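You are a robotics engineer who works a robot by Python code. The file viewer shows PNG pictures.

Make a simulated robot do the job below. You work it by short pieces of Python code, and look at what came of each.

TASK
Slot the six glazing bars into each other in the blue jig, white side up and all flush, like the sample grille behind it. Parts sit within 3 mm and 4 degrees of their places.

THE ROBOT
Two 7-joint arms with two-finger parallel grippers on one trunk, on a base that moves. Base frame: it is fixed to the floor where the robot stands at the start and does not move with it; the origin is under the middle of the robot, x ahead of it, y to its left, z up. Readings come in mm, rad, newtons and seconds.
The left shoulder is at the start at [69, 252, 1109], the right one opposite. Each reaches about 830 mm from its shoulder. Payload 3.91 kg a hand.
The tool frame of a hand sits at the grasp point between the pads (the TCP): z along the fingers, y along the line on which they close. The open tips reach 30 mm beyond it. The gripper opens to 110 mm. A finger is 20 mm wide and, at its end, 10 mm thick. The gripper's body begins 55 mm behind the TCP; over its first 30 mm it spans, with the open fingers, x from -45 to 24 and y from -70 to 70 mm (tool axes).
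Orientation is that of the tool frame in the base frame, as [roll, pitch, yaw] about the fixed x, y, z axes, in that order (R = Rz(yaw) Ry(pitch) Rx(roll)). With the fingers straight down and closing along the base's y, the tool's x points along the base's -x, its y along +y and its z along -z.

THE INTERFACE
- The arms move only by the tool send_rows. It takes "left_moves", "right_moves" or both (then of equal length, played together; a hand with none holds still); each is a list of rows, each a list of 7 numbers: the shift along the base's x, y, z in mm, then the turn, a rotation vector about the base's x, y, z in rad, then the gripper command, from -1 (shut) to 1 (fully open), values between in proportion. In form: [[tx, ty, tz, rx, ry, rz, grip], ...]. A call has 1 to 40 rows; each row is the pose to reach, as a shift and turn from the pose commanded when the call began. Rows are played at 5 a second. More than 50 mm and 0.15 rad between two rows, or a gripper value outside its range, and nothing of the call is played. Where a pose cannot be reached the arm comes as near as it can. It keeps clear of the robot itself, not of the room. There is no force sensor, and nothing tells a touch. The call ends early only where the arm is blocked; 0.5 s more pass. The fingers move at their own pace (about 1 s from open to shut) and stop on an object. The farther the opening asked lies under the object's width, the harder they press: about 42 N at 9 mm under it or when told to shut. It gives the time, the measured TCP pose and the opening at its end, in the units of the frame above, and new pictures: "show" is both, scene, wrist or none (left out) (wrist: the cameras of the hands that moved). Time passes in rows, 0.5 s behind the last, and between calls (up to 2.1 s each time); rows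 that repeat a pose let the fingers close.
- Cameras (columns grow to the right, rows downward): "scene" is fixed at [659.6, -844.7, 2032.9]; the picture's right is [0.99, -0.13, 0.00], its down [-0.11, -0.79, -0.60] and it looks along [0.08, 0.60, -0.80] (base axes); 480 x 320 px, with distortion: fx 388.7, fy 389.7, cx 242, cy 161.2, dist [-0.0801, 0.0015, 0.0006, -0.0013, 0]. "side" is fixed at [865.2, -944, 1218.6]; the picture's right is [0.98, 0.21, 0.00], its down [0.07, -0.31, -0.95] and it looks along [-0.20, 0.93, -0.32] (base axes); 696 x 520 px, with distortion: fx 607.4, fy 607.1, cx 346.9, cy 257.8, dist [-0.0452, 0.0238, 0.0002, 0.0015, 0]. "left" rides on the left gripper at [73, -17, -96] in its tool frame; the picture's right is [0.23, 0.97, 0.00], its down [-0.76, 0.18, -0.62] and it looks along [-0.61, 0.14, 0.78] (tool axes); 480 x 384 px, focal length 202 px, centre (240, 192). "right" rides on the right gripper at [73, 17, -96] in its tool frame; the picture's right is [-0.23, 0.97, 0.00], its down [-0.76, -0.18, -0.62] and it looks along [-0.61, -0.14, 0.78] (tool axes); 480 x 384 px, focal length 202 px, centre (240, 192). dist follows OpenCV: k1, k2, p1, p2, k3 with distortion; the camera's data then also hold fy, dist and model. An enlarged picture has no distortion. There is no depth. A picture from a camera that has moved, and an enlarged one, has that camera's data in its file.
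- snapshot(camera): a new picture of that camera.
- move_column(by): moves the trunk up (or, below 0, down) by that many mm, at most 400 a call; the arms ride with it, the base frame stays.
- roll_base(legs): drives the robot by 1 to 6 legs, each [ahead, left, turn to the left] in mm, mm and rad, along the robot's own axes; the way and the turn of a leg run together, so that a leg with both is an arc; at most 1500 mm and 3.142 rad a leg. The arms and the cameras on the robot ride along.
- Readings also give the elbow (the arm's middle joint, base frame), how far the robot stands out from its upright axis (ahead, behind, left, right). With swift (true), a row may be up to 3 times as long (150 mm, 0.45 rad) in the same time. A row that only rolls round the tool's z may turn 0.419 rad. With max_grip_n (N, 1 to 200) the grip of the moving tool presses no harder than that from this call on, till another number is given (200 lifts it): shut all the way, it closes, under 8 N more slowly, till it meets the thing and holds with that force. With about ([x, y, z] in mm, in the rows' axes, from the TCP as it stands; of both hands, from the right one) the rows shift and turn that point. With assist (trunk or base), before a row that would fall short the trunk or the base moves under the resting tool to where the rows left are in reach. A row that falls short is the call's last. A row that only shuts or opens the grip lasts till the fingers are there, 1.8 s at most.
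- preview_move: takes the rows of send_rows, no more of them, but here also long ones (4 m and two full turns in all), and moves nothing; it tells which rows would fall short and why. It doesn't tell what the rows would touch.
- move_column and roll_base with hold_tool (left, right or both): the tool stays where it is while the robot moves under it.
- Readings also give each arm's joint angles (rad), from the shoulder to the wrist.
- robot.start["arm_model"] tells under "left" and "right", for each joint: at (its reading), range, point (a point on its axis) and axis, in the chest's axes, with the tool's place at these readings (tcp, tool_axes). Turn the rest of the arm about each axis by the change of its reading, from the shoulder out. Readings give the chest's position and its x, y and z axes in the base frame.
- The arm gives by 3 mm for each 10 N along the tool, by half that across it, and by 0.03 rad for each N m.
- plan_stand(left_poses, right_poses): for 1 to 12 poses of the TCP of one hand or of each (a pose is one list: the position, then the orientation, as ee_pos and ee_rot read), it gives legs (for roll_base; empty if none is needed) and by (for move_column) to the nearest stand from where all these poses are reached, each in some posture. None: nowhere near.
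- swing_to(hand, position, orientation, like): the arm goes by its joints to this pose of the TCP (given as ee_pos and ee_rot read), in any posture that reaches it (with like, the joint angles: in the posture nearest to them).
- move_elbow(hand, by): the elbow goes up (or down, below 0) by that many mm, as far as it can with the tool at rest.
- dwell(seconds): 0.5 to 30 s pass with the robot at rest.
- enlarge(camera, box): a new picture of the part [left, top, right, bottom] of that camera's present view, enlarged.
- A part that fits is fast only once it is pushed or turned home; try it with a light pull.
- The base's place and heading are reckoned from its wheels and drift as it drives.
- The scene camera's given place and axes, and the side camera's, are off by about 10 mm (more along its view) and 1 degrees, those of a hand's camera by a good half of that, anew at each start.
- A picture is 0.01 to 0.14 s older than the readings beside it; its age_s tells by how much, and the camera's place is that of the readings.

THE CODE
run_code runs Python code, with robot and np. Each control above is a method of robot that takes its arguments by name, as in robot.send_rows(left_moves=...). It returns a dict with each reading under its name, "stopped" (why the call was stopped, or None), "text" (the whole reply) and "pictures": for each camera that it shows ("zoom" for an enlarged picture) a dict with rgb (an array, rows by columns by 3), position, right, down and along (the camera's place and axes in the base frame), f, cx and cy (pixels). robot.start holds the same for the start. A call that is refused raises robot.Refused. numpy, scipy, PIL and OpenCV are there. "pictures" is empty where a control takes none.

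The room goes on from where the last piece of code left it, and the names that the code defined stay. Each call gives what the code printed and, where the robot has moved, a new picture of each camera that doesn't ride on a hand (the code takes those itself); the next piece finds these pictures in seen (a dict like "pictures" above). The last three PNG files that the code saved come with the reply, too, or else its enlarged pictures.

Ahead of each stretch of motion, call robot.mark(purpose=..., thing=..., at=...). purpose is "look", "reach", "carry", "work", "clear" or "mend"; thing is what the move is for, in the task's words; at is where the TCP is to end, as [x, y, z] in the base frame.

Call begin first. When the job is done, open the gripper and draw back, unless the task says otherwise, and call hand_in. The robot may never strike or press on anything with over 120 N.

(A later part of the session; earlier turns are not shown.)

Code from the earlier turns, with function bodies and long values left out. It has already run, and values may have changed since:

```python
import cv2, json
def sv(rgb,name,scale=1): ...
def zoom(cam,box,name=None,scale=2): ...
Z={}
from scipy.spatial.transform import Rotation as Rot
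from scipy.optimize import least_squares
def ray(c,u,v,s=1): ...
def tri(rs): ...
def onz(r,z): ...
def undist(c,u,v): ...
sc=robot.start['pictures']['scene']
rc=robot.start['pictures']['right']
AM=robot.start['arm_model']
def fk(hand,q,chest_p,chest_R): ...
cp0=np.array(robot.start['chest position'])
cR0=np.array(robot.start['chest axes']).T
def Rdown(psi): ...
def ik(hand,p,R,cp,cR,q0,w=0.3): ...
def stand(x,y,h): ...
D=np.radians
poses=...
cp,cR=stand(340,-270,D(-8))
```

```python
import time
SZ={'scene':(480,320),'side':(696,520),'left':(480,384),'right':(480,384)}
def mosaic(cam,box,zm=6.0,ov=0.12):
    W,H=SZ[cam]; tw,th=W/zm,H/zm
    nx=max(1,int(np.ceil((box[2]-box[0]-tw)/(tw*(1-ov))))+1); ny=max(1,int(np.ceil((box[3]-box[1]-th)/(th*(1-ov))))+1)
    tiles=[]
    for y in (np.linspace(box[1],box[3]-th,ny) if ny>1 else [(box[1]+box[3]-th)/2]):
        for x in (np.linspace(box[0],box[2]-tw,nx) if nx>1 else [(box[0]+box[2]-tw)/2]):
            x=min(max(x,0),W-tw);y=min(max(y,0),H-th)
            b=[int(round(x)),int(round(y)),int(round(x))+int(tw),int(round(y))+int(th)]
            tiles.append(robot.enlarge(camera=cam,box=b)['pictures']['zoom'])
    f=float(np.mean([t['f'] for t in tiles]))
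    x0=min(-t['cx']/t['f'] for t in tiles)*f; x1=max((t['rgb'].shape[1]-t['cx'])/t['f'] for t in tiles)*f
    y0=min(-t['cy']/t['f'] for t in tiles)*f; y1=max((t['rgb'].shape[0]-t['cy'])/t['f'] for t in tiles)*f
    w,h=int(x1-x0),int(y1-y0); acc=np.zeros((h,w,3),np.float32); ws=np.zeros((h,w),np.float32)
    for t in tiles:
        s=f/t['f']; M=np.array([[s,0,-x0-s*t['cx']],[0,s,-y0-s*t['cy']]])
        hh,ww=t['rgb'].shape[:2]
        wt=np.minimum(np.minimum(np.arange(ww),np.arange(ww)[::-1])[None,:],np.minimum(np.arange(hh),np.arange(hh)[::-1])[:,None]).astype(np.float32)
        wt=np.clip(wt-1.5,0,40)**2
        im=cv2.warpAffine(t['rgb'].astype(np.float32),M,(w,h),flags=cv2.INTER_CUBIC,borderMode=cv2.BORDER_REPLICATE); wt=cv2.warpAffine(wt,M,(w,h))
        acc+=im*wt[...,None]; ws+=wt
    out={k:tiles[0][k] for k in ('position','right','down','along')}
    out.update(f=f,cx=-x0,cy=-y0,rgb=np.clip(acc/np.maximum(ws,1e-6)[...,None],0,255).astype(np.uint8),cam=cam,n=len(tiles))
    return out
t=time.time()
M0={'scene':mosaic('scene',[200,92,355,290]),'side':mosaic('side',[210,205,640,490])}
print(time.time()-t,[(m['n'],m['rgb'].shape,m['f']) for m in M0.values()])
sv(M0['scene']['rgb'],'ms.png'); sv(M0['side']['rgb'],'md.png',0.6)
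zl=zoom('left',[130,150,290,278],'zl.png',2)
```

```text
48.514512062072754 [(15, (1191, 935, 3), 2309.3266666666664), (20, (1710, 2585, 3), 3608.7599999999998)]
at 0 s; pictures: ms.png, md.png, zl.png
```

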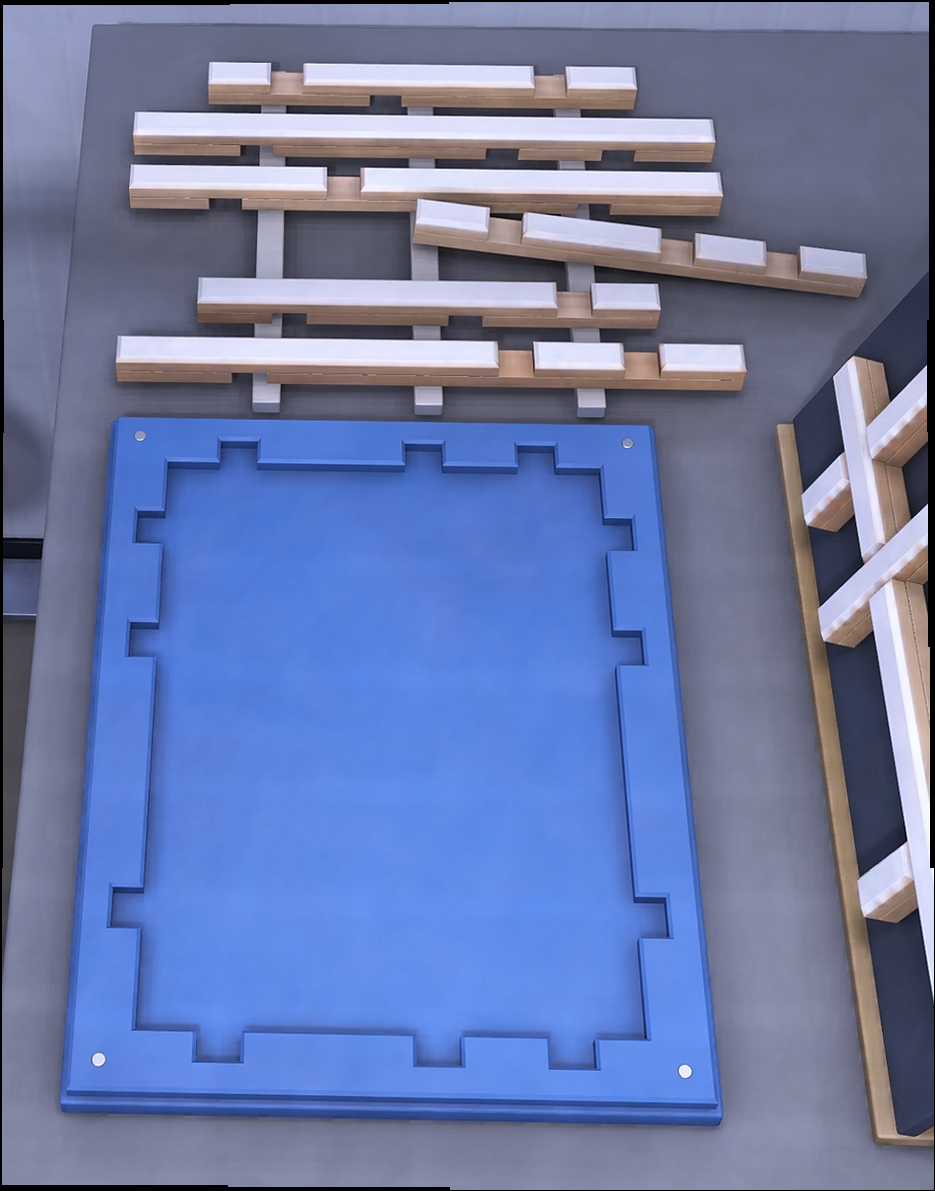

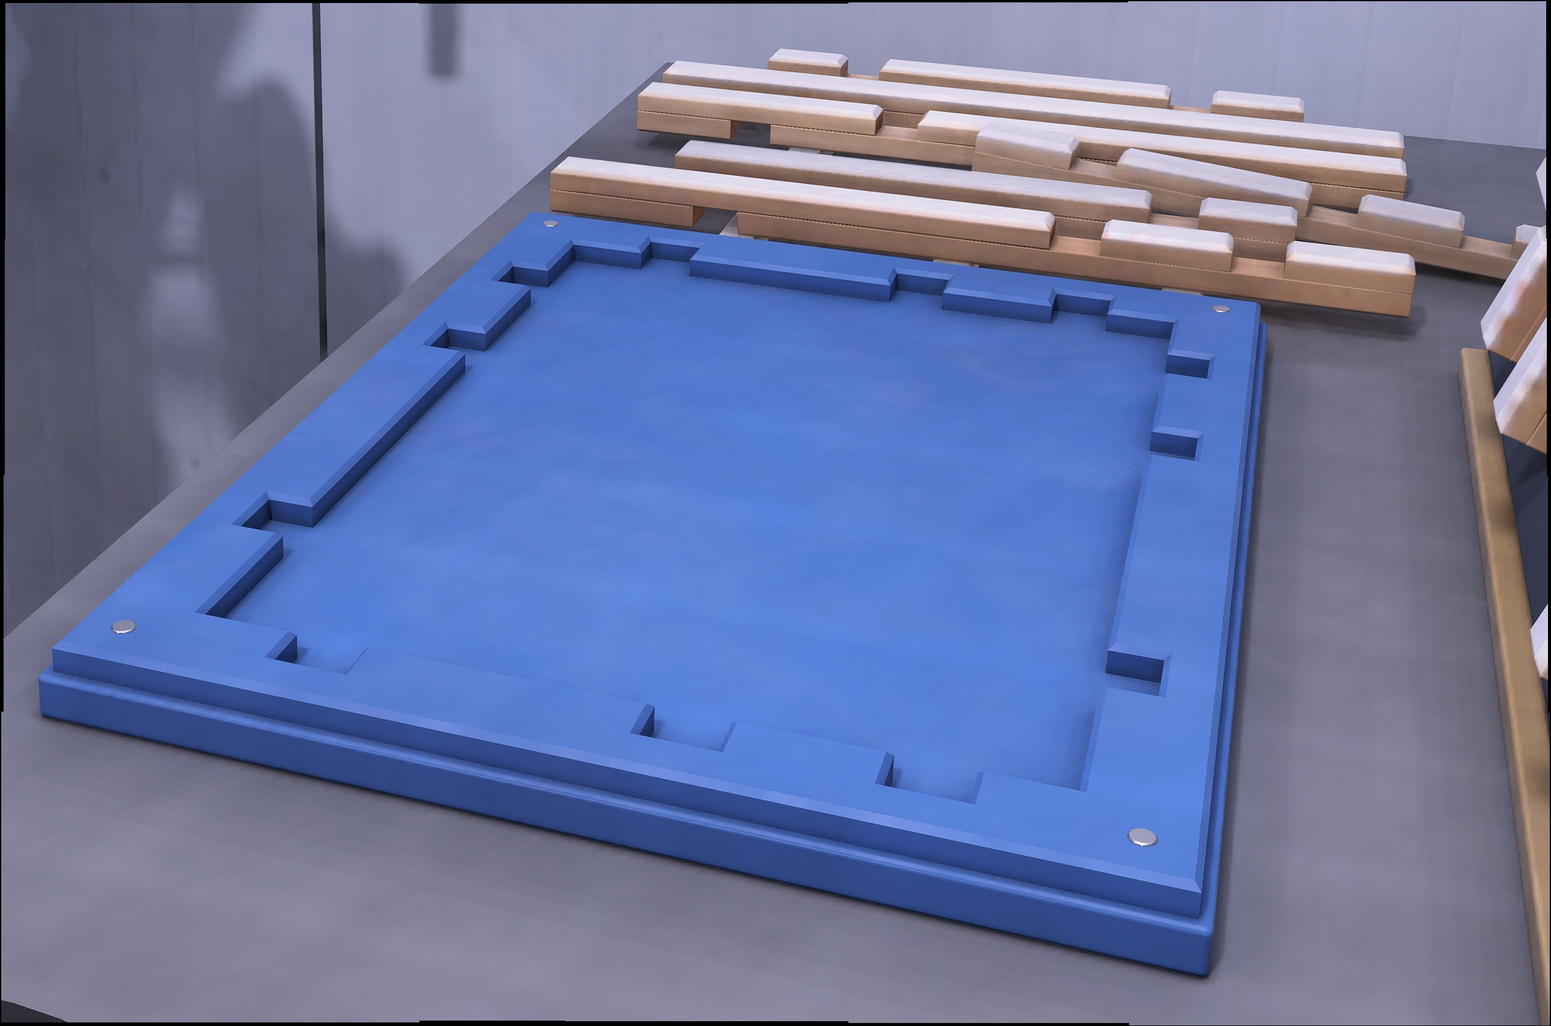

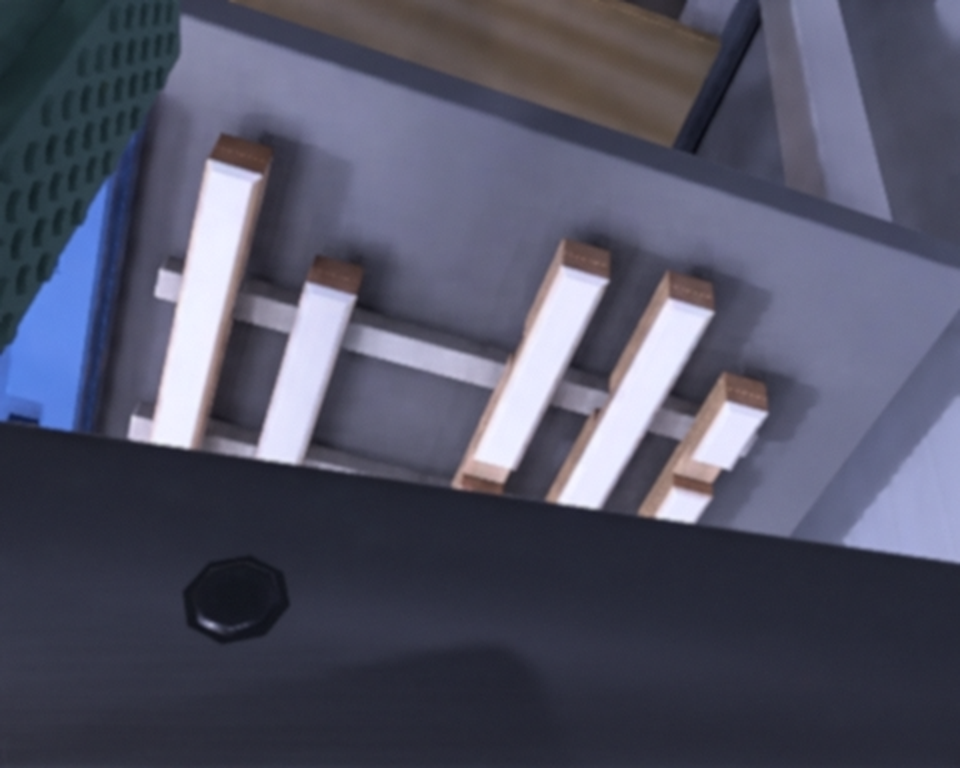

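```python
def crop(m,box,name,s=2,grid=0):
    a=m['rgb'][box[1]:box[3],box[0]:box[2]]
    im=cv2.resize(a,None,fx=s,fy=s,interpolation=cv2.INTER_CUBIC)
    sv(im,name)
crop(M0['side'],[1650,330,2450,800],'a.png',1.8)
crop(M0['side'],[1400,1050,2100,1650],'b.png',1.8)
crop(M0['scene'],[100,320,460,680],'c.png',3.5)
```

```text
at 0 s; pictures: a.png, b.png, c.png
```

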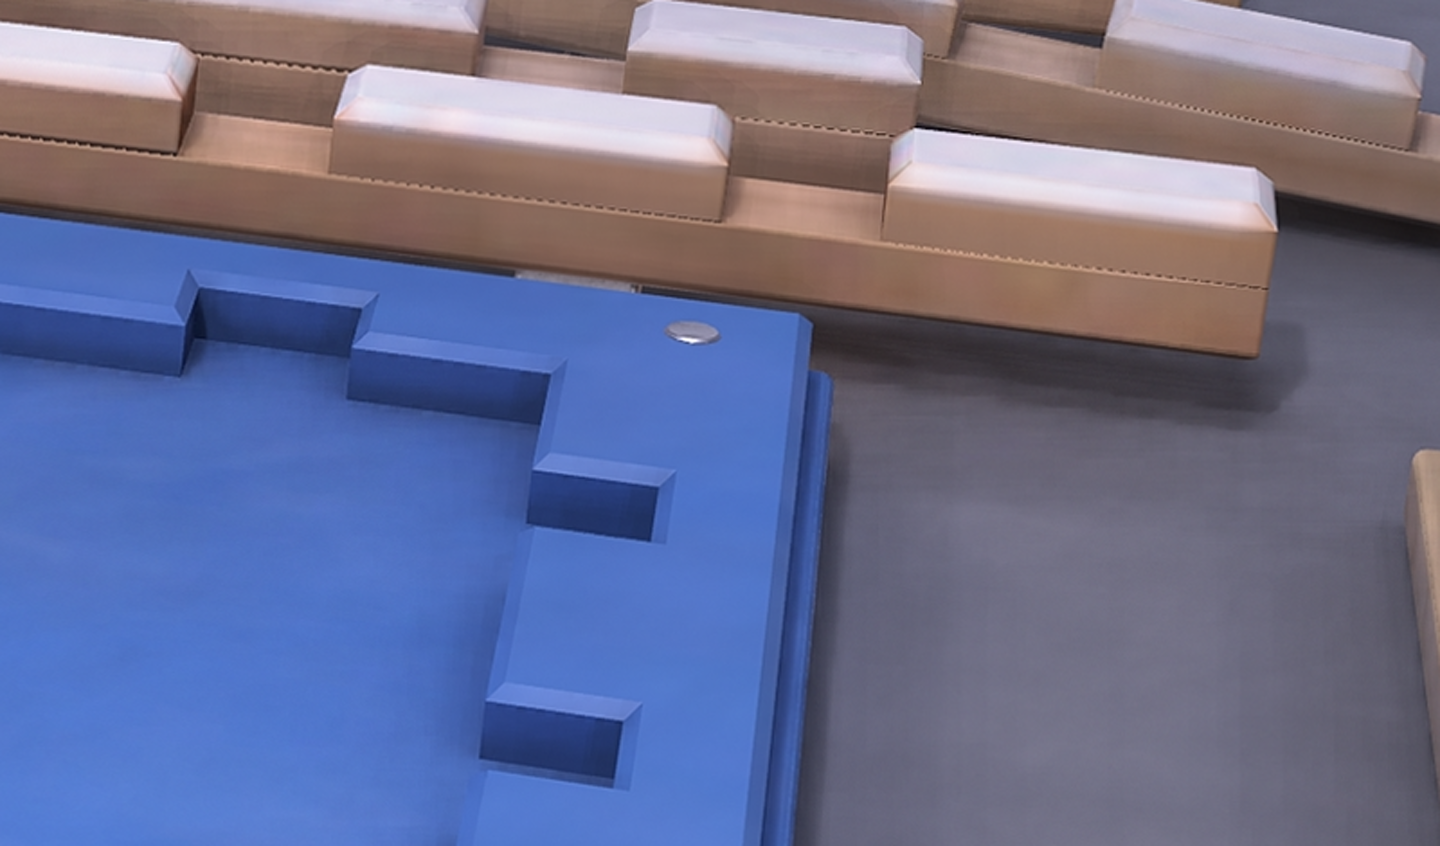

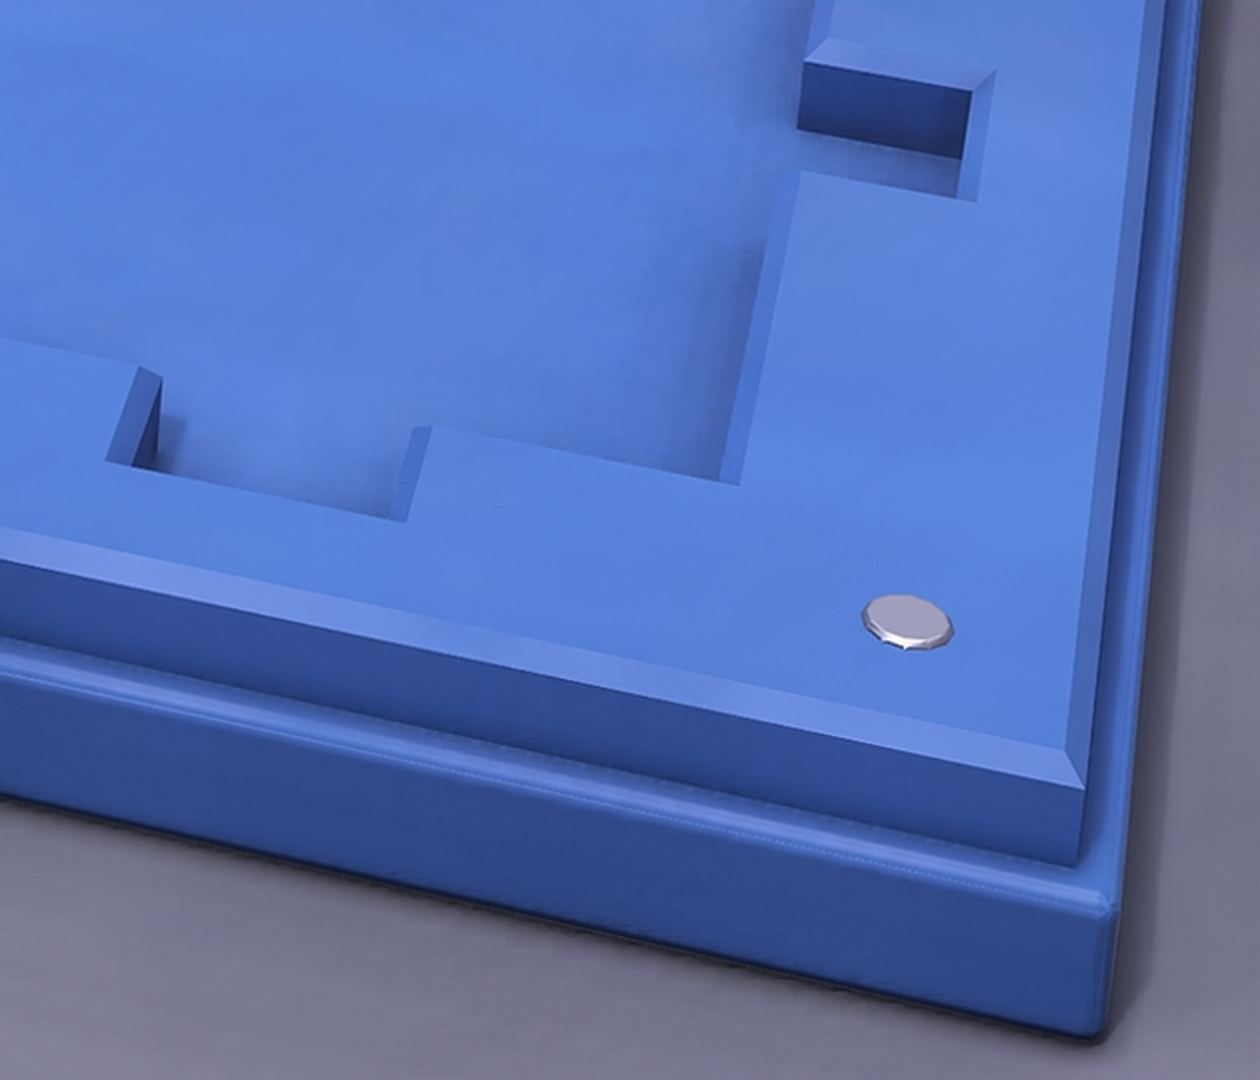

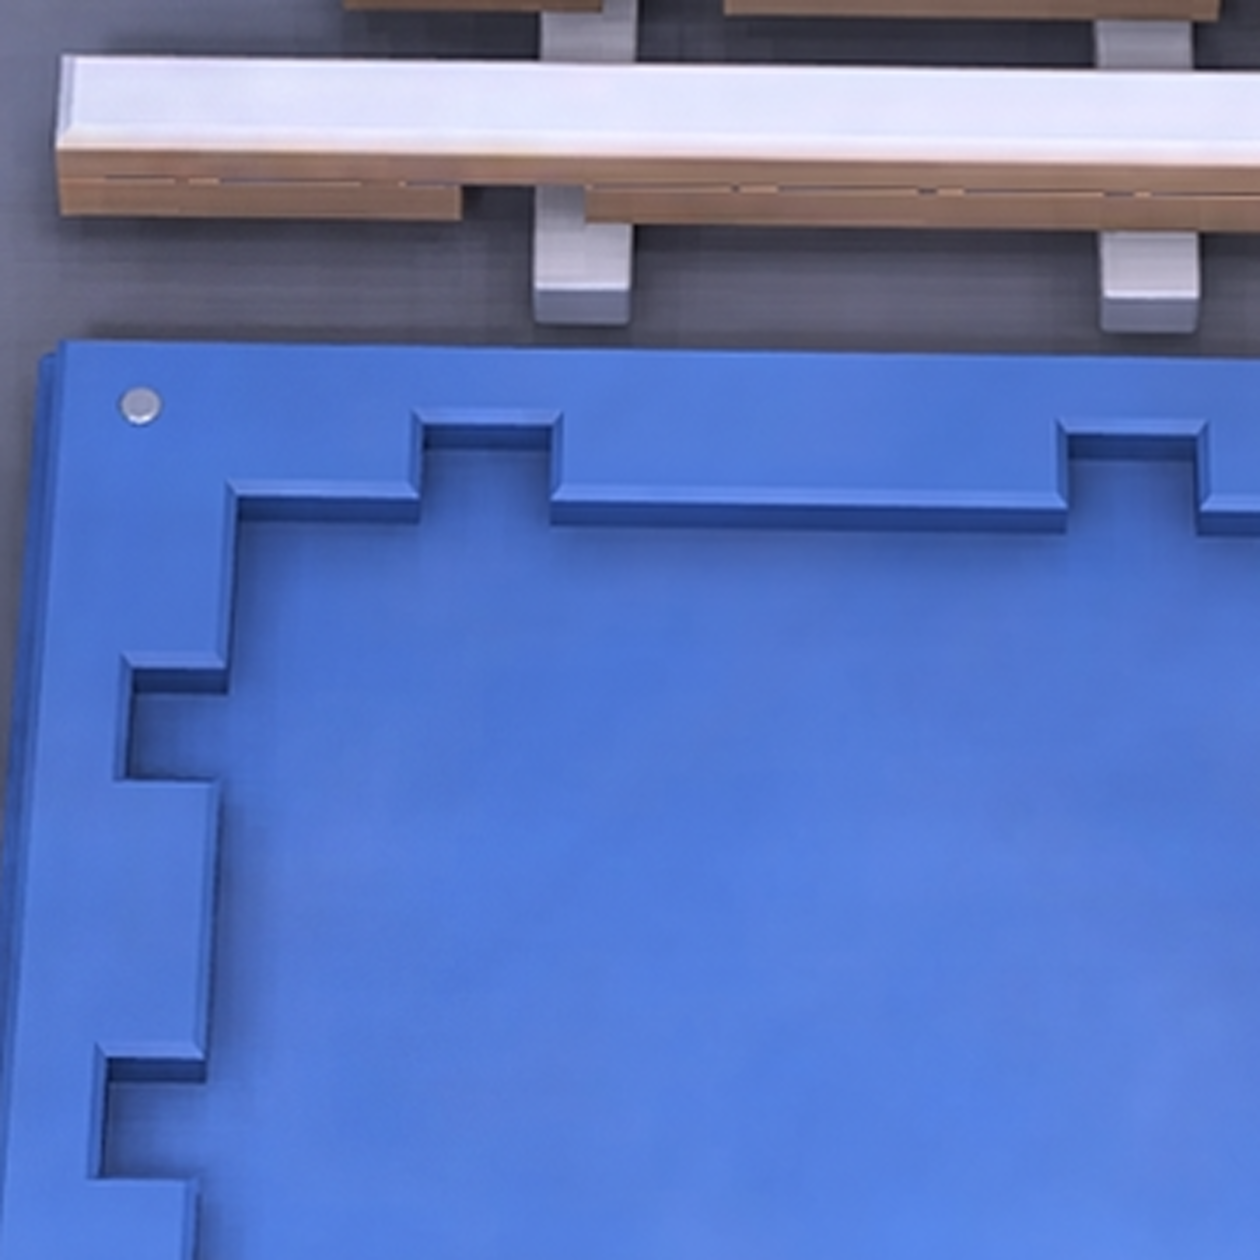

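```python
from scipy.ndimage import map_coordinates, gaussian_filter
def T6(p):
    T=np.eye(4);T[:3,:3]=Rot.from_rotvec(p[3:]).as_matrix();T[:3,3]=p[:3];return T
def P6(T): return np.r_[T[:3,3],Rot.from_matrix(T[:3,:3]).as_rotvec()]
def Tinv(T):
    o=np.eye(4);o[:3,:3]=T[:3,:3].T;o[:3,3]=-T[:3,:3].T@T[:3,3];return o
def Tcam(c):
    T=np.eye(4);R=np.c_[c['right'],c['down'],c['along']];U,_,V=np.linalg.svd(R);T[:3,:3]=U@V;T[:3,3]=c['position'];return T
def Txyz(x,y,z,yaw=0,pitch=0,roll=0):
    T=np.eye(4);T[:3,:3]=Rot.from_euler('xyz',[roll,pitch,yaw]).as_matrix();T[:3,3]=[x,y,z];return T
def ap(T,P): return np.asarray(P,float)@T[:3,:3].T+T[:3,3]
def proj(m,Tc,P):
    Q=ap(Tinv(Tc),P); return np.stack([m['cx']+m['f']*Q[...,0]/Q[...,2],m['cy']+m['f']*Q[...,1]/Q[...,2]],-1)
G=dict(u1=-89.5,u2=25.5,u3=95.,v1=-115.,v2=54.5,v3=134.,hw=11.7,Ue=151.,Ve=201.,Ui=133.,Vi=183.,hr=10.,c=2.,Uo=165.,Vo=215.,
       w=22.,h=24.,cb=2.5,cz=4.,nw=23.5,Ls=300.,Ll=400.)
def jig_poly(g,o):
    hw=g['hw']+o;Ue=g['Ue']+o;Ve=g['Ve']+o;Ui=g['Ui']+o;Vi=g['Vi']+o
    us=[g['u1'],g['u2'],g['u3']];vs=[g['v1'],g['v2'],g['v3']]
    P=[(-Ui,-Vi)]
    for u in us: P+=[(u-hw,-Vi),(u-hw,-Ve),(u+hw,-Ve),(u+hw,-Vi)]
    P+=[(Ui,-Vi)]
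    for v in vs: P+=[(Ui,v-hw),(Ue,v-hw),(Ue,v+hw),(Ui,v+hw)]
    P+=[(Ui,Vi)]
    for u in us[::-1]: P+=[(u+hw,Vi),(u+hw,Ve),(u-hw,Ve),(u-hw,Vi)]
    P+=[(-Ui,Vi)]
    for v in vs[::-1]: P+=[(-Ui,v+hw),(-Ue,v+hw),(-Ue,v-hw),(-Ui,v-hw)]
    return np.array(P)
def loop(P,z):
    P=np.c_[P,np.full(len(P),z)];return np.stack([P,np.roll(P,-1,0)],1)
def rect(x0,x1,y0,y1): return np.array([(x0,y0),(x1,y0),(x1,y1),(x0,y1)])
def jig_edges(g):
    p0=jig_poly(g,0);p1=jig_poly(g,g['c']);c=g['c']
    E=[loop(p0,0),loop(p0,g['hr']-c),loop(p1,g['hr']),loop(rect(-g['Uo'],g['Uo'],-g['Vo'],g['Vo']),g['hr']-c),loop(rect(-g['Uo']+c,g['Uo']-c,-g['Vo']+c,g['Vo']-c),g['hr'])]
    E.append(np.stack([np.c_[p0,np.zeros(len(p0))],np.c_[p0,np.full(len(p0),g['hr']-c)]],1))
    return np.concatenate(E)
def blk(x0,x1,y0,y1,z0,z1,c=0,cz=0):
    N=[(-1,0,0,-x0),(1,0,0,x1),(0,-1,0,-y0),(0,1,0,y1),(0,0,-1,-z0),(0,0,1,z1)]
    if c:
        n=np.hypot(c,cz);a,b=cz/n,c/n;zz=z1-cz
        N+=[(-a,0,b,-a*x0+b*zz),(a,0,b,a*x1+b*zz),(0,-a,b,-a*y0+b*zz),(0,a,b,a*y1+b*zz)]
    return np.array(N,float)
def jig_solids(g):
    c=g['c'];hr=g['hr'];Uo,Vo,Ue,Ve,Ui,Vi,hw=[g[k] for k in 'Uo Vo Ue Ve Ui Vi hw'.split()]
    S=[blk(-Uo,-Ue,-Vo,Vo,-5,hr,c,c),blk(Ue,Uo,-Vo,Vo,-5,hr,c,c),blk(-Uo,Uo,-Vo,-Ve,-5,hr,c,c),blk(-Uo,Uo,Ve,Vo,-5,hr,c,c),blk(-Uo-3,Uo+3,-Vo-3,Vo+3,-15,0)]
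    us=[-Uo-hw,g['u1'],g['u2'],g['u3'],Uo+hw];vs=[-Vo-hw,g['v1'],g['v2'],g['v3'],Vo+hw]
    for i in range(4):
        S+=[blk(us[i]+hw,us[i+1]-hw,-Vo,-Vi,-5,hr,c,c),blk(us[i]+hw,us[i+1]-hw,Vi,Vo,-5,hr,c,c),blk(-Uo,-Ui,vs[i]+hw,vs[i+1]-hw,-5,hr,c,c),blk(Ui,Uo,vs[i]+hw,vs[i+1]-hw,-5,hr,c,c)]
    return S
# bar frame: origin at bottom centre, x along the bar in its final sense (+u for short, +v for long)
BARS={'b4':('s','TTT'),'b1':('s','TBT'),'b5':('s','BBT'),'b6':('l','BTT'),'b3':('l','BTB'),'b2':('l','BBB')}
def bar_spans(b,g):
    k,pat=BARS[b];L=g['Ls'] if k=='s' else g['Ll'];ns=[g['u1'],g['u2'],g['u3']] if k=='s' else [g['v1'],g['v2'],g['v3']]
    out=[]
    for side in 'TB':
        xs=[-L/2]
        for n,p in zip(ns,pat):
            if p==side: xs+=[n-g['nw']/2,n+g['nw']/2]
        xs.append(L/2);out.append([(xs[i],xs[i+1]) for i in range(0,len(xs),2)])
    return L,out[0],out[1]
def bar_edges(b,g):
    L,top,bot=bar_spans(b,g);w=g['w']/2;h=g['h'];cb=g['cb'];cz=g['cz'];E=[]
    for x0,x1 in top:
        E+=list(loop(rect(x0+cb,x1-cb,-w+cb,w-cb),h))
        E+=[[(x,-w,h-cz),(x,w,h-cz)] for x in (x0,x1)]
        E+=[[(x,y,h/2),(x,y,h-cz)] for x in (x0,x1) for y in (-w,w)]
    for i in range(len(top)-1):
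        E+=list(loop(rect(top[i][1],top[i+1][0],-w,w),h/2))
    for x0,x1 in bot:
        E+=list(loop(rect(x0,x1,-w,w),0))
        E+=[[(x,y,0),(x,y,h/2)] for x in (x0,x1) for y in (-w,w)]
    for i in range(len(bot)-1):
        E+=[[(bot[i][1],y,h/2),(bot[i+1][0],y,h/2)] for y in (-w,w)]
    return np.array(E,float)
def bar_solids(b,g):
    L,top,bot=bar_spans(b,g);w=g['w']/2;h=g['h']
    return [blk(x0,x1,-w,w,h/2-.3,h,g['cb'],g['cz']) for x0,x1 in top]+[blk(x0,x1,-w,w,0,h/2) for x0,x1 in bot]
def occluded(P,o,objs,eps=0.12):
    occ=np.zeros(len(P),bool)
    for T,S in objs:
        Ti=Tinv(T);Q=ap(Ti,P);d=ap(Ti,o)-Q
        for N in S:
            a=d@N[:,:3].T;b=N[:,3]-eps-Q@N[:,:3].T
            with np.errstate(divide='ignore',invalid='ignore'): t=b/a
            lo=np.where(a<0,t,-np.inf).max(1);hi=np.where(a>0,t,np.inf).min(1)
            occ|=(np.maximum(lo,0)<np.minimum(hi,1))
    return occ
def samples(E,step=5,margin=1.5):
    I=[];Tt=[]
    for i,(a,b) in enumerate(E):
        L=np.linalg.norm(b-a)
        if L<2*margin+1: continue
        st=step if L<60 else step*2.5
        n=max(2,int(round((L-2*margin)/st))+1)
        for t in np.linspace(margin/L+.02,1-margin/L-.02,n): I.append(i);Tt.append(t)
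    return np.array(I),np.array(Tt)
def epts(E,I,t): return E[I,0]*(1-t[:,None])+E[I,1]*t[:,None]
def prep(m,sig=0.8):
    if 'fl' not in m: m['fl']=np.stack([gaussian_filter(np.log(m['rgb'][...,k].astype(np.float32)+25),sig) for k in range(3)],-1)
    return m['fl']
def search(m,p,n,R,thr=0.012,al=2.5):
    fl=prep(m);H,W=fl.shape[:2];s=np.arange(-R-1,R+1.01,0.5);tg=np.c_[-n[:,1],n[:,0]]
    prof=0
    for a in np.linspace(-al,al,5):
        q=p[:,None,:]+s[None,:,None]*n[:,None,:]+a*tg[:,None,:]
        prof=prof+np.stack([map_coordinates(fl[...,k],[q[...,1],q[...,0]],order=1,mode='nearest') for k in range(3)],-1)/5
    g=np.linalg.norm(prof[:,2:]-prof[:,:-2],axis=-1)/np.sqrt(3);ss=s[1:-1]
    pk=(g[:,1:-1]>=g[:,:-2])&(g[:,1:-1]>g[:,2:])&(g[:,1:-1]>thr)
    sc=np.where(pk,g[:,1:-1]**0.7*np.exp(-0.5*(ss[1:-1]/(0.6*R))**2),0);j=sc.argmax(1)+1;ok=sc.max(1)>0
    r=np.arange(len(p));y0,y1,y2=g[r,j-1],g[r,j],g[r,j+1]
    off=ss[j]+0.5*np.clip(0.5*(y0-y2)/np.minimum(y0-2*y1+y2,-1e-9),-1,1)
    ok&=(p[:,0]>R+3)&(p[:,0]<W-R-4)&(p[:,1]>R+3)&(p[:,1]<H-R-4)
    pi=np.clip(p.astype(int),0,[W-1,H-1]);ok&=m['rgb'][pi[:,1],pi[:,0]].sum(1)>0
    return off,ok,y1
def match(m,Tc,E,To,objs,R,step=5,thr=0.012,mask=None):
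    I,t=samples(E,step);P=ap(To,epts(E,I,t))
    vis=~occluded(P,Tc[:3,3],objs)&(ap(Tinv(Tc),P)[:,2]>20)
    I,t,P=I[vis],t[vis],P[vis]
    if len(I)==0: return dict(I=I,t=t,q=np.zeros((0,2)),n=np.zeros((0,2)),w=np.zeros(0))
    p=proj(m,Tc,P);dd=E[I,1]-E[I,0];dd/=np.linalg.norm(dd,axis=1)[:,None]
    d=proj(m,Tc,P+dd@To[:3,:3].T)-p;d/=np.linalg.norm(d,axis=1)[:,None];n=np.c_[-d[:,1],d[:,0]]
    off,ok,st=search(m,p,n,R,thr)
    if mask is not None: ok&=mask(p)
    return dict(I=I[ok],t=t[ok],q=(p+off[:,None]*n)[ok],n=n[ok],w=np.clip(st[ok]/0.05,0.3,1))
def eres(m,Tc,E,To,ma):
    return ((proj(m,Tc,ap(To,epts(E,ma['I'],ma['t'])))-ma['q'])*ma['n']).sum(1)*ma['w']
def overlay(m,Tc,items,objs,name,box=None,s=1):
    H,W=m['rgb'].shape[:2];box=box or [0,0,W,H]
    im=cv2.resize(m['rgb'][box[1]:box[3],box[0]:box[2]],None,fx=s,fy=s,interpolation=cv2.INTER_CUBIC if s>=1 else cv2.INTER_AREA).copy()
    for E,To,col in items:
        I,t=samples(E,0.9,0.01);P=ap(To,epts(E,I,t));P=P[~occluded(P,Tc[:3,3],objs)&(ap(Tinv(Tc),P)[:,2]>20)]
        p=(proj(m,Tc,P)-box[:2]+.5)*s-.5
        for x,y in np.round(p).astype(int):
            if 0<=x<im.shape[1] and 0<=y<im.shape[0]: im[y,x]=col
    sv(im,name)
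# initial poses from the screws
scr=np.array([(-151.5,200,11),(151.5,200,11),(-151.5,-200,11),(151.5,-200,11)],float)
obs={'scene':np.array([(140,436),(627.5,443),(98,1059),(685,1071)]),'side':(np.array([(550,223),(1220.5,309),(123,626),(1142,837)])+.5)/.6-.5}
TJ0=Txyz(815,-211,868,D(-8.2))
def f0(x):
    s=scr*[x[12],1,1];r=[]
    for i,k in enumerate(('scene','side')):
        r+=list((proj(M0[k],Tinv(TJ0)@Tcam(M0[k])@T6(x[6*i:6*i+6]),s)-obs[k]).ravel())
    return np.array(r)
s=least_squares(f0,np.r_[np.zeros(12),1]);print(s.x,s.fun)
CJ={k:Tinv(TJ0)@Tcam(M0[k])@T6(s.x[6*i:6*i+6]) for i,k in enumerate(('scene','side'))}
I4=np.eye(4)
overlay(M0['scene'],CJ['scene'],[(jig_edges(G),I4,(255,255,0))],[(I4,jig_solids(G))],'a.png',[40,400,760,1140],1.8)
overlay(M0['side'],CJ['side'],[(jig_edges(G),I4,(255,255,0))],[(I4,jig_solids(G))],'b.png',[50,330,2150,1650],0.75)
```

```text
[13.9   7.92  4.37  0.   -0.02 -0.01  7.01  0.81  6.9   0.   -0.   -0.01  0.99] [ 0.01 -0.01 -0.01  0.   -0.01  0.01  0.   -0.01 -0.02  0.12 -0.   -0.11  0.02 -0.08 -0.    0.07]
at 0 s; pictures: a.png, b.png
```

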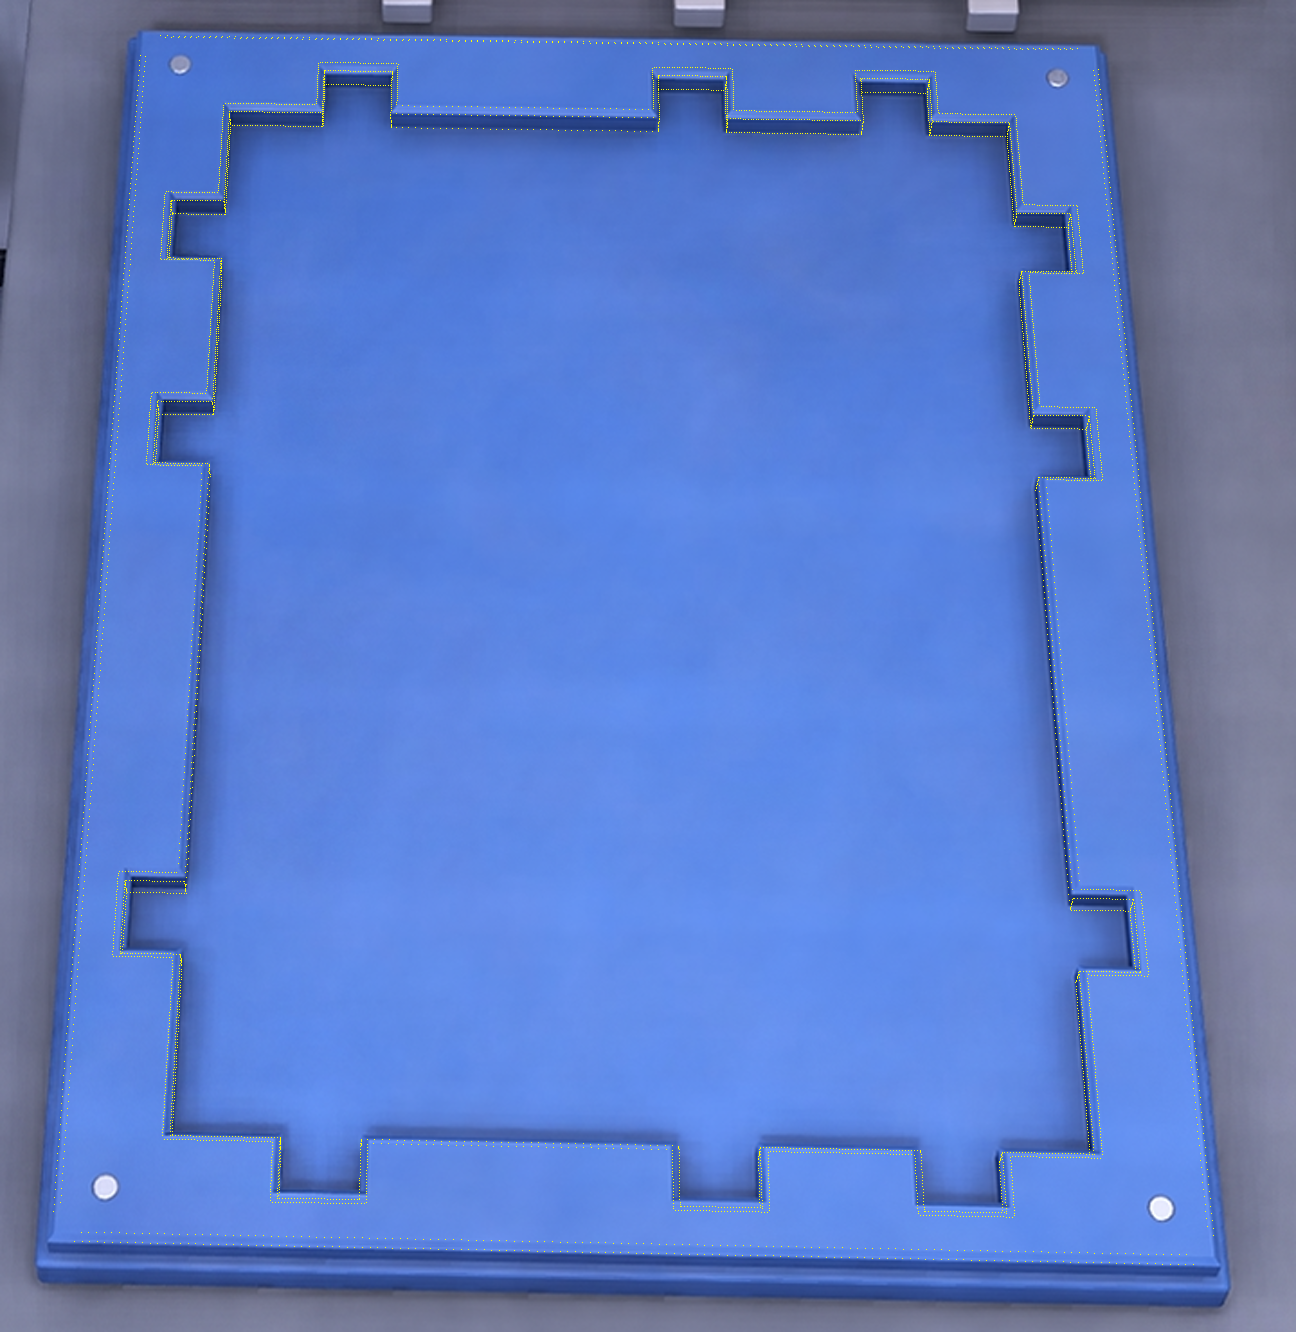

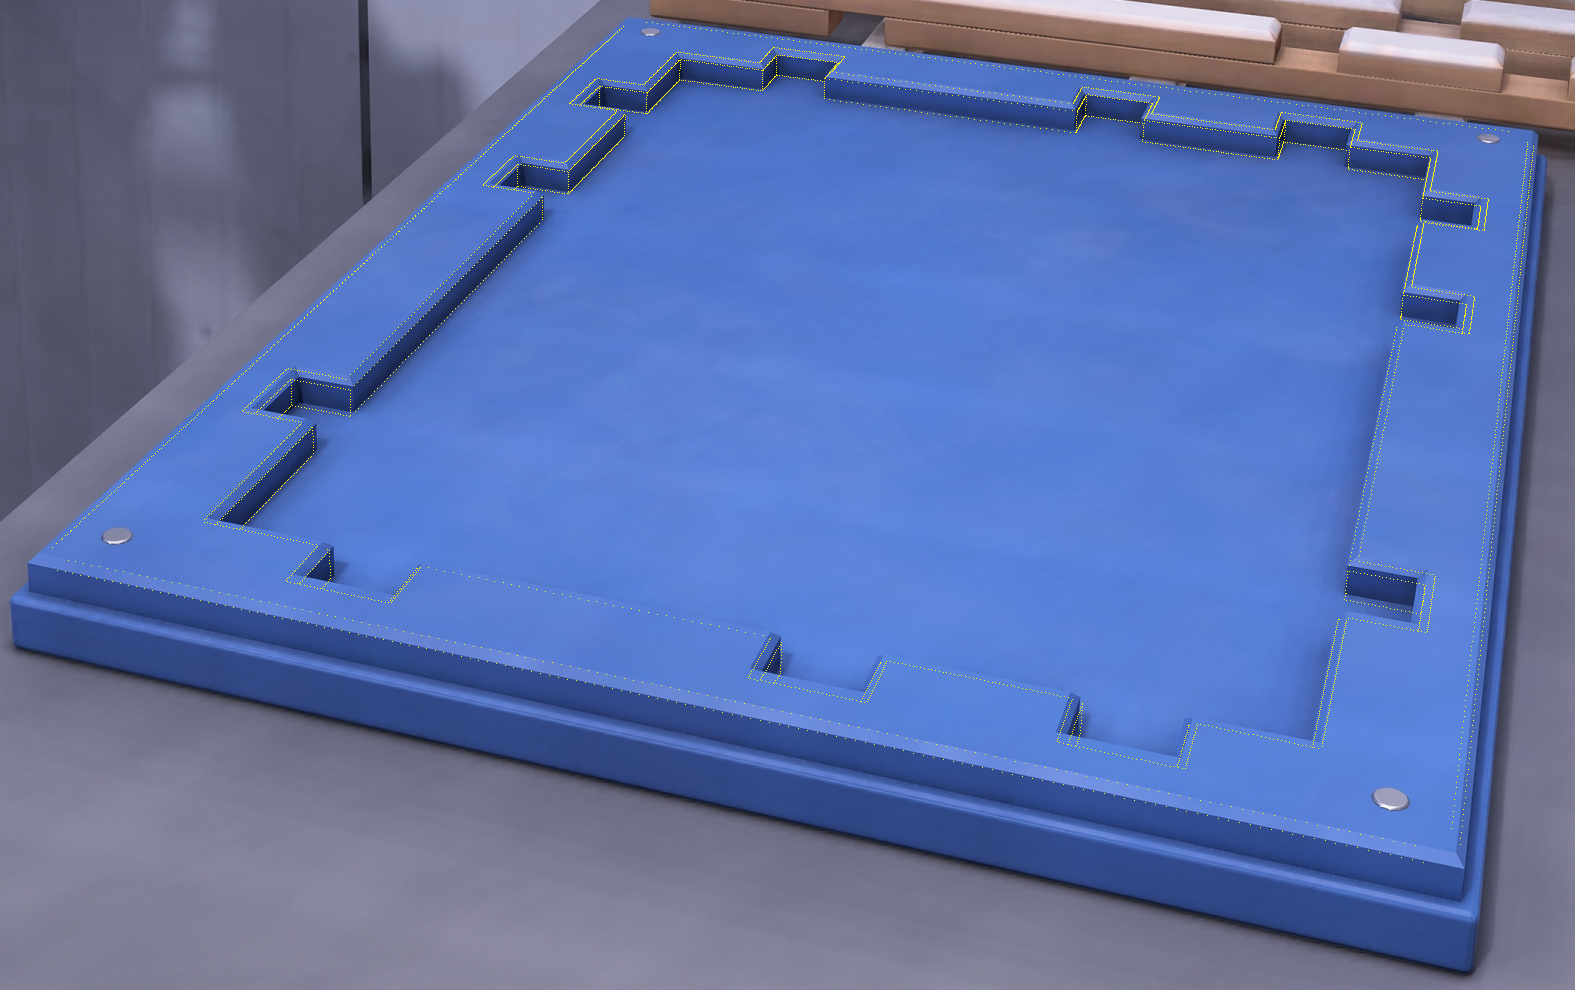

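```python
G.update(Ue=149.3,Ve=199.3,Uo=167.,Vo=217.3,Ui=132.5,Vi=182.5,u1=-89.,u2=25.,u3=94.,v1=-114.,v2=54.3,v3=133.6,hw=11.4,hr=9.7)
cams=('scene','side')
jk='u1 u2 u3 v1 v2 v3 hw Ue Ve Ui Vi hr c Uo Vo'.split()
for R in (5,3,2.5,2):
    ms={k:match(M0[k],CJ[k],jig_edges(G),I4,[(I4,jig_solids(G))],R*(1.5 if k=='side' else 1),step=3) for k in cams}
    def f1(x):
        g=dict(G);g.update({k:G[k]+x[12+i] for i,k in enumerate(jk)});E=jig_edges(g);r=[]
        for i,k in enumerate(cams):
            Tc=CJ[k]@T6(x[6*i:6*i+6]);r.append(eres(M0[k],Tc,E,I4,ms[k]))
        r.append([(g['Vi']-182.5)*30]);return np.concatenate(r)
    s=least_squares(f1,np.zeros(12+len(jk)),loss='soft_l1',f_scale=0.4,x_scale='jac')
    for i,k in enumerate(cams): CJ[k]=CJ[k]@T6(s.x[6*i:6*i+6])
    G.update({k:G[k]+s.x[12+i] for i,k in enumerate(jk)})
    print(len(s.fun),np.median(abs(s.fun)),{k:round(float(G[k]),2) for k in jk})
def rayJ(m,Tc,u,v):
    d=Tc[:3,:3]@[(u-m['cx'])/m['f'],(v-m['cy'])/m['f'],1];return Tc[:3,3],d/np.linalg.norm(d)
def triJ(a,b): return tri([rayJ(M0['scene'],CJ['scene'],*a),rayJ(M0['side'],CJ['side'],(b[0]+.5)/.6-.5,(b[1]+.5)/.6-.5)])
print('b6 LB',triJ((117.5,381),(550,209)));print('b6 RB',triJ((742,390),(1410,317)))
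print('b6 LT',triJ((116,362),(551,171)));print('b6 RT',triJ((746,371),(1416,275)))
print('b3 LB',triJ((130.5,208),(638,129)));
print('b4 LT',triJ((414,225),(975,143)));print('b4 n2',triJ((661,253),(1313,197)));print('b4 n3',triJ((767,266),(1465,225)))
print('table',onz(rayJ(M0['side'],CJ['side'],1400+1100/1.8,1050+1042/1.8),-15))
```

```text
3199 0.533872193883013 {'u1': -89.01, 'u2': 24.8, 'u3': 93.99, 'v1': -113.21, 'v2': 55.1, 'v3': 134.41, 'hw': 11.53, 'Ue': 149.13, 'Ve': 198.96, 'Ui': 132.59, 'Vi': 182.5, 'hr': 9.53, 'c': 1.74, 'Uo': 166.19, 'Vo': 218.02}
3133 0.21266697549544883 {'u1': -88.95, 'u2': 24.73, 'u3': 93.89, 'v1': -113.21, 'v2': 55.04, 'v3': 134.25, 'hw': 11.48, 'Ue': 148.86, 'Ve': 198.89, 'Ui': 132.46, 'Vi': 182.5, 'hr': 9.82, 'c': 1.94, 'Uo': 166.03, 'Vo': 218.08}
3035 0.1593388731829237 {'u1': -89.14, 'u2': 24.75, 'u3': 94.06, 'v1': -113.94, 'v2': 54.65, 'v3': 133.93, 'hw': 11.49, 'Ue': 149.12, 'Ve': 198.93, 'Ui': 132.7, 'Vi': 182.5, 'hr': 9.88, 'c': 1.97, 'Uo': 166.36, 'Vo': 217.6}
3034 0.1477003759796945 {'u1': -89.16, 'u2': 24.76, 'u3': 94.08, 'v1': -113.95, 'v2': 54.66, 'v3': 133.93, 'hw': 11.5, 'Ue': 149.15, 'Ve': 198.93, 'Ui': 132.72, 'Vi': 182.5, 'hr': 9.88, 'c': 1.97, 'Uo': 166.4, 'Vo': 217.12}
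b6 LB (array([-167.85,  251.37,   -1.31]), [np.float64(0.14394835977883386), np.float64(0.1439483597789324)])
b6 RB (array([228.33, 252.3 ,  -1.9 ]), [np.float64(0.07009329259644281), np.float64(0.07009329259649442)])
b6 LT (array([-167.64,  251.11,   18.57]), [np.float64(0.03918291408312095), np.float64(0.03918291408312053)])
b6 RT (array([227.95, 252.38,  17.54]), [np.float64(0.20631337234903252), np.float64(0.2063133723490932)])
b3 LB (array([-167.55,  399.82,   -1.67]), [np.float64(0.18205849441283517), np.float64(0.1820584944128386)])
b4 LT (array([ 21.64, 367.71,  20.9 ]), [np.float64(0.1510347326835531), np.float64(0.15103473268359355)])
b4 n2 (array([183.89, 350.13,  17.  ]), [np.float64(1.1420133416536777), np.float64(1.1420133416537543)])
b4 n3 (array([251.87, 342.62,  14.  ]), [np.float64(0.48921526062108106), np.float64(0.48921526062113446)])
table [ 170.12 -218.2   -15.  ]
at 0 s; pictures: none, as the robot has not moved
```

```python
G.update(Uo=167.3,Ls=296.5,Ll=396.,w=22.,h=23.5,cb=2.5,cz=4.,nw=23.)
def onJ(u,v,z): return onz(rayJ(M0['scene'],CJ['scene'],u,v),z)
ends={'b1':((208.5,104),(635,108.5)),'b2':((134.5,154.5),(712,162)),'b3':((130.5,208),(720,215)),'b5':((198,322),(658,328)),'b6':((117.5,381),(742,390))}
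TB={}
for b,(l,r) in ends.items():
    a=onJ(*l,-1.7);c=onJ(*r,-1.7);yaw=np.arctan2(*(c-a)[1::-1]);mid=(a+c)/2+11*np.array([-np.sin(yaw),np.cos(yaw),0])
    TB[b]=Txyz(*mid,yaw+(np.pi if b in('b1','b3') else 0));print(b,mid,np.degrees(yaw),np.linalg.norm(c-a))
a=onJ(414,243,1.5);c=onJ(859,296,-8.5);yaw=np.arctan2(*(c-a)[1::-1]);print(a,c,np.linalg.norm(c-a))
TB['b4']=Txyz(*((a+c)/2+11*np.array([-np.sin(yaw),np.cos(yaw),0])),yaw,D(1.9))
def world_objs(): return [(I4,jig_solids(G))]+[(TB[b],bar_solids(b,G)) for b in TB]
def items(): return [(jig_edges(G),I4,(255,255,0))]+[(bar_edges(b,G),TB[b],(255,0,0)) for b in TB]
overlay(M0['scene'],CJ['scene'],items(),world_objs(),'a.png',[100,40,900,480],2)
overlay(M0['side'],CJ['side'],items(),world_objs(),'b.png',[880,50,2580,560],1)
```

```text
b1 [ 30.45 510.06  -1.7 ] 0.1873488040177419 297.9936670240338
b2 [ 30.27 460.32  -1.7 ] 0.026829637664789737 395.9912876987851
b3 [ 30.6  411.26  -1.7 ] 0.14628407781332392 396.7032186207059
b5 [ 30.48 312.55  -1.7 ] 0.12438405705981376 297.7288007006055
b6 [ 30.28 262.95  -1.7 ] 0.05929338128267327 396.122564645289
[ 22.78 369.12   1.5 ] [314.84 337.12  -8.5 ] 293.98116211341653
at 0 s; pictures: a.png, b.png
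```

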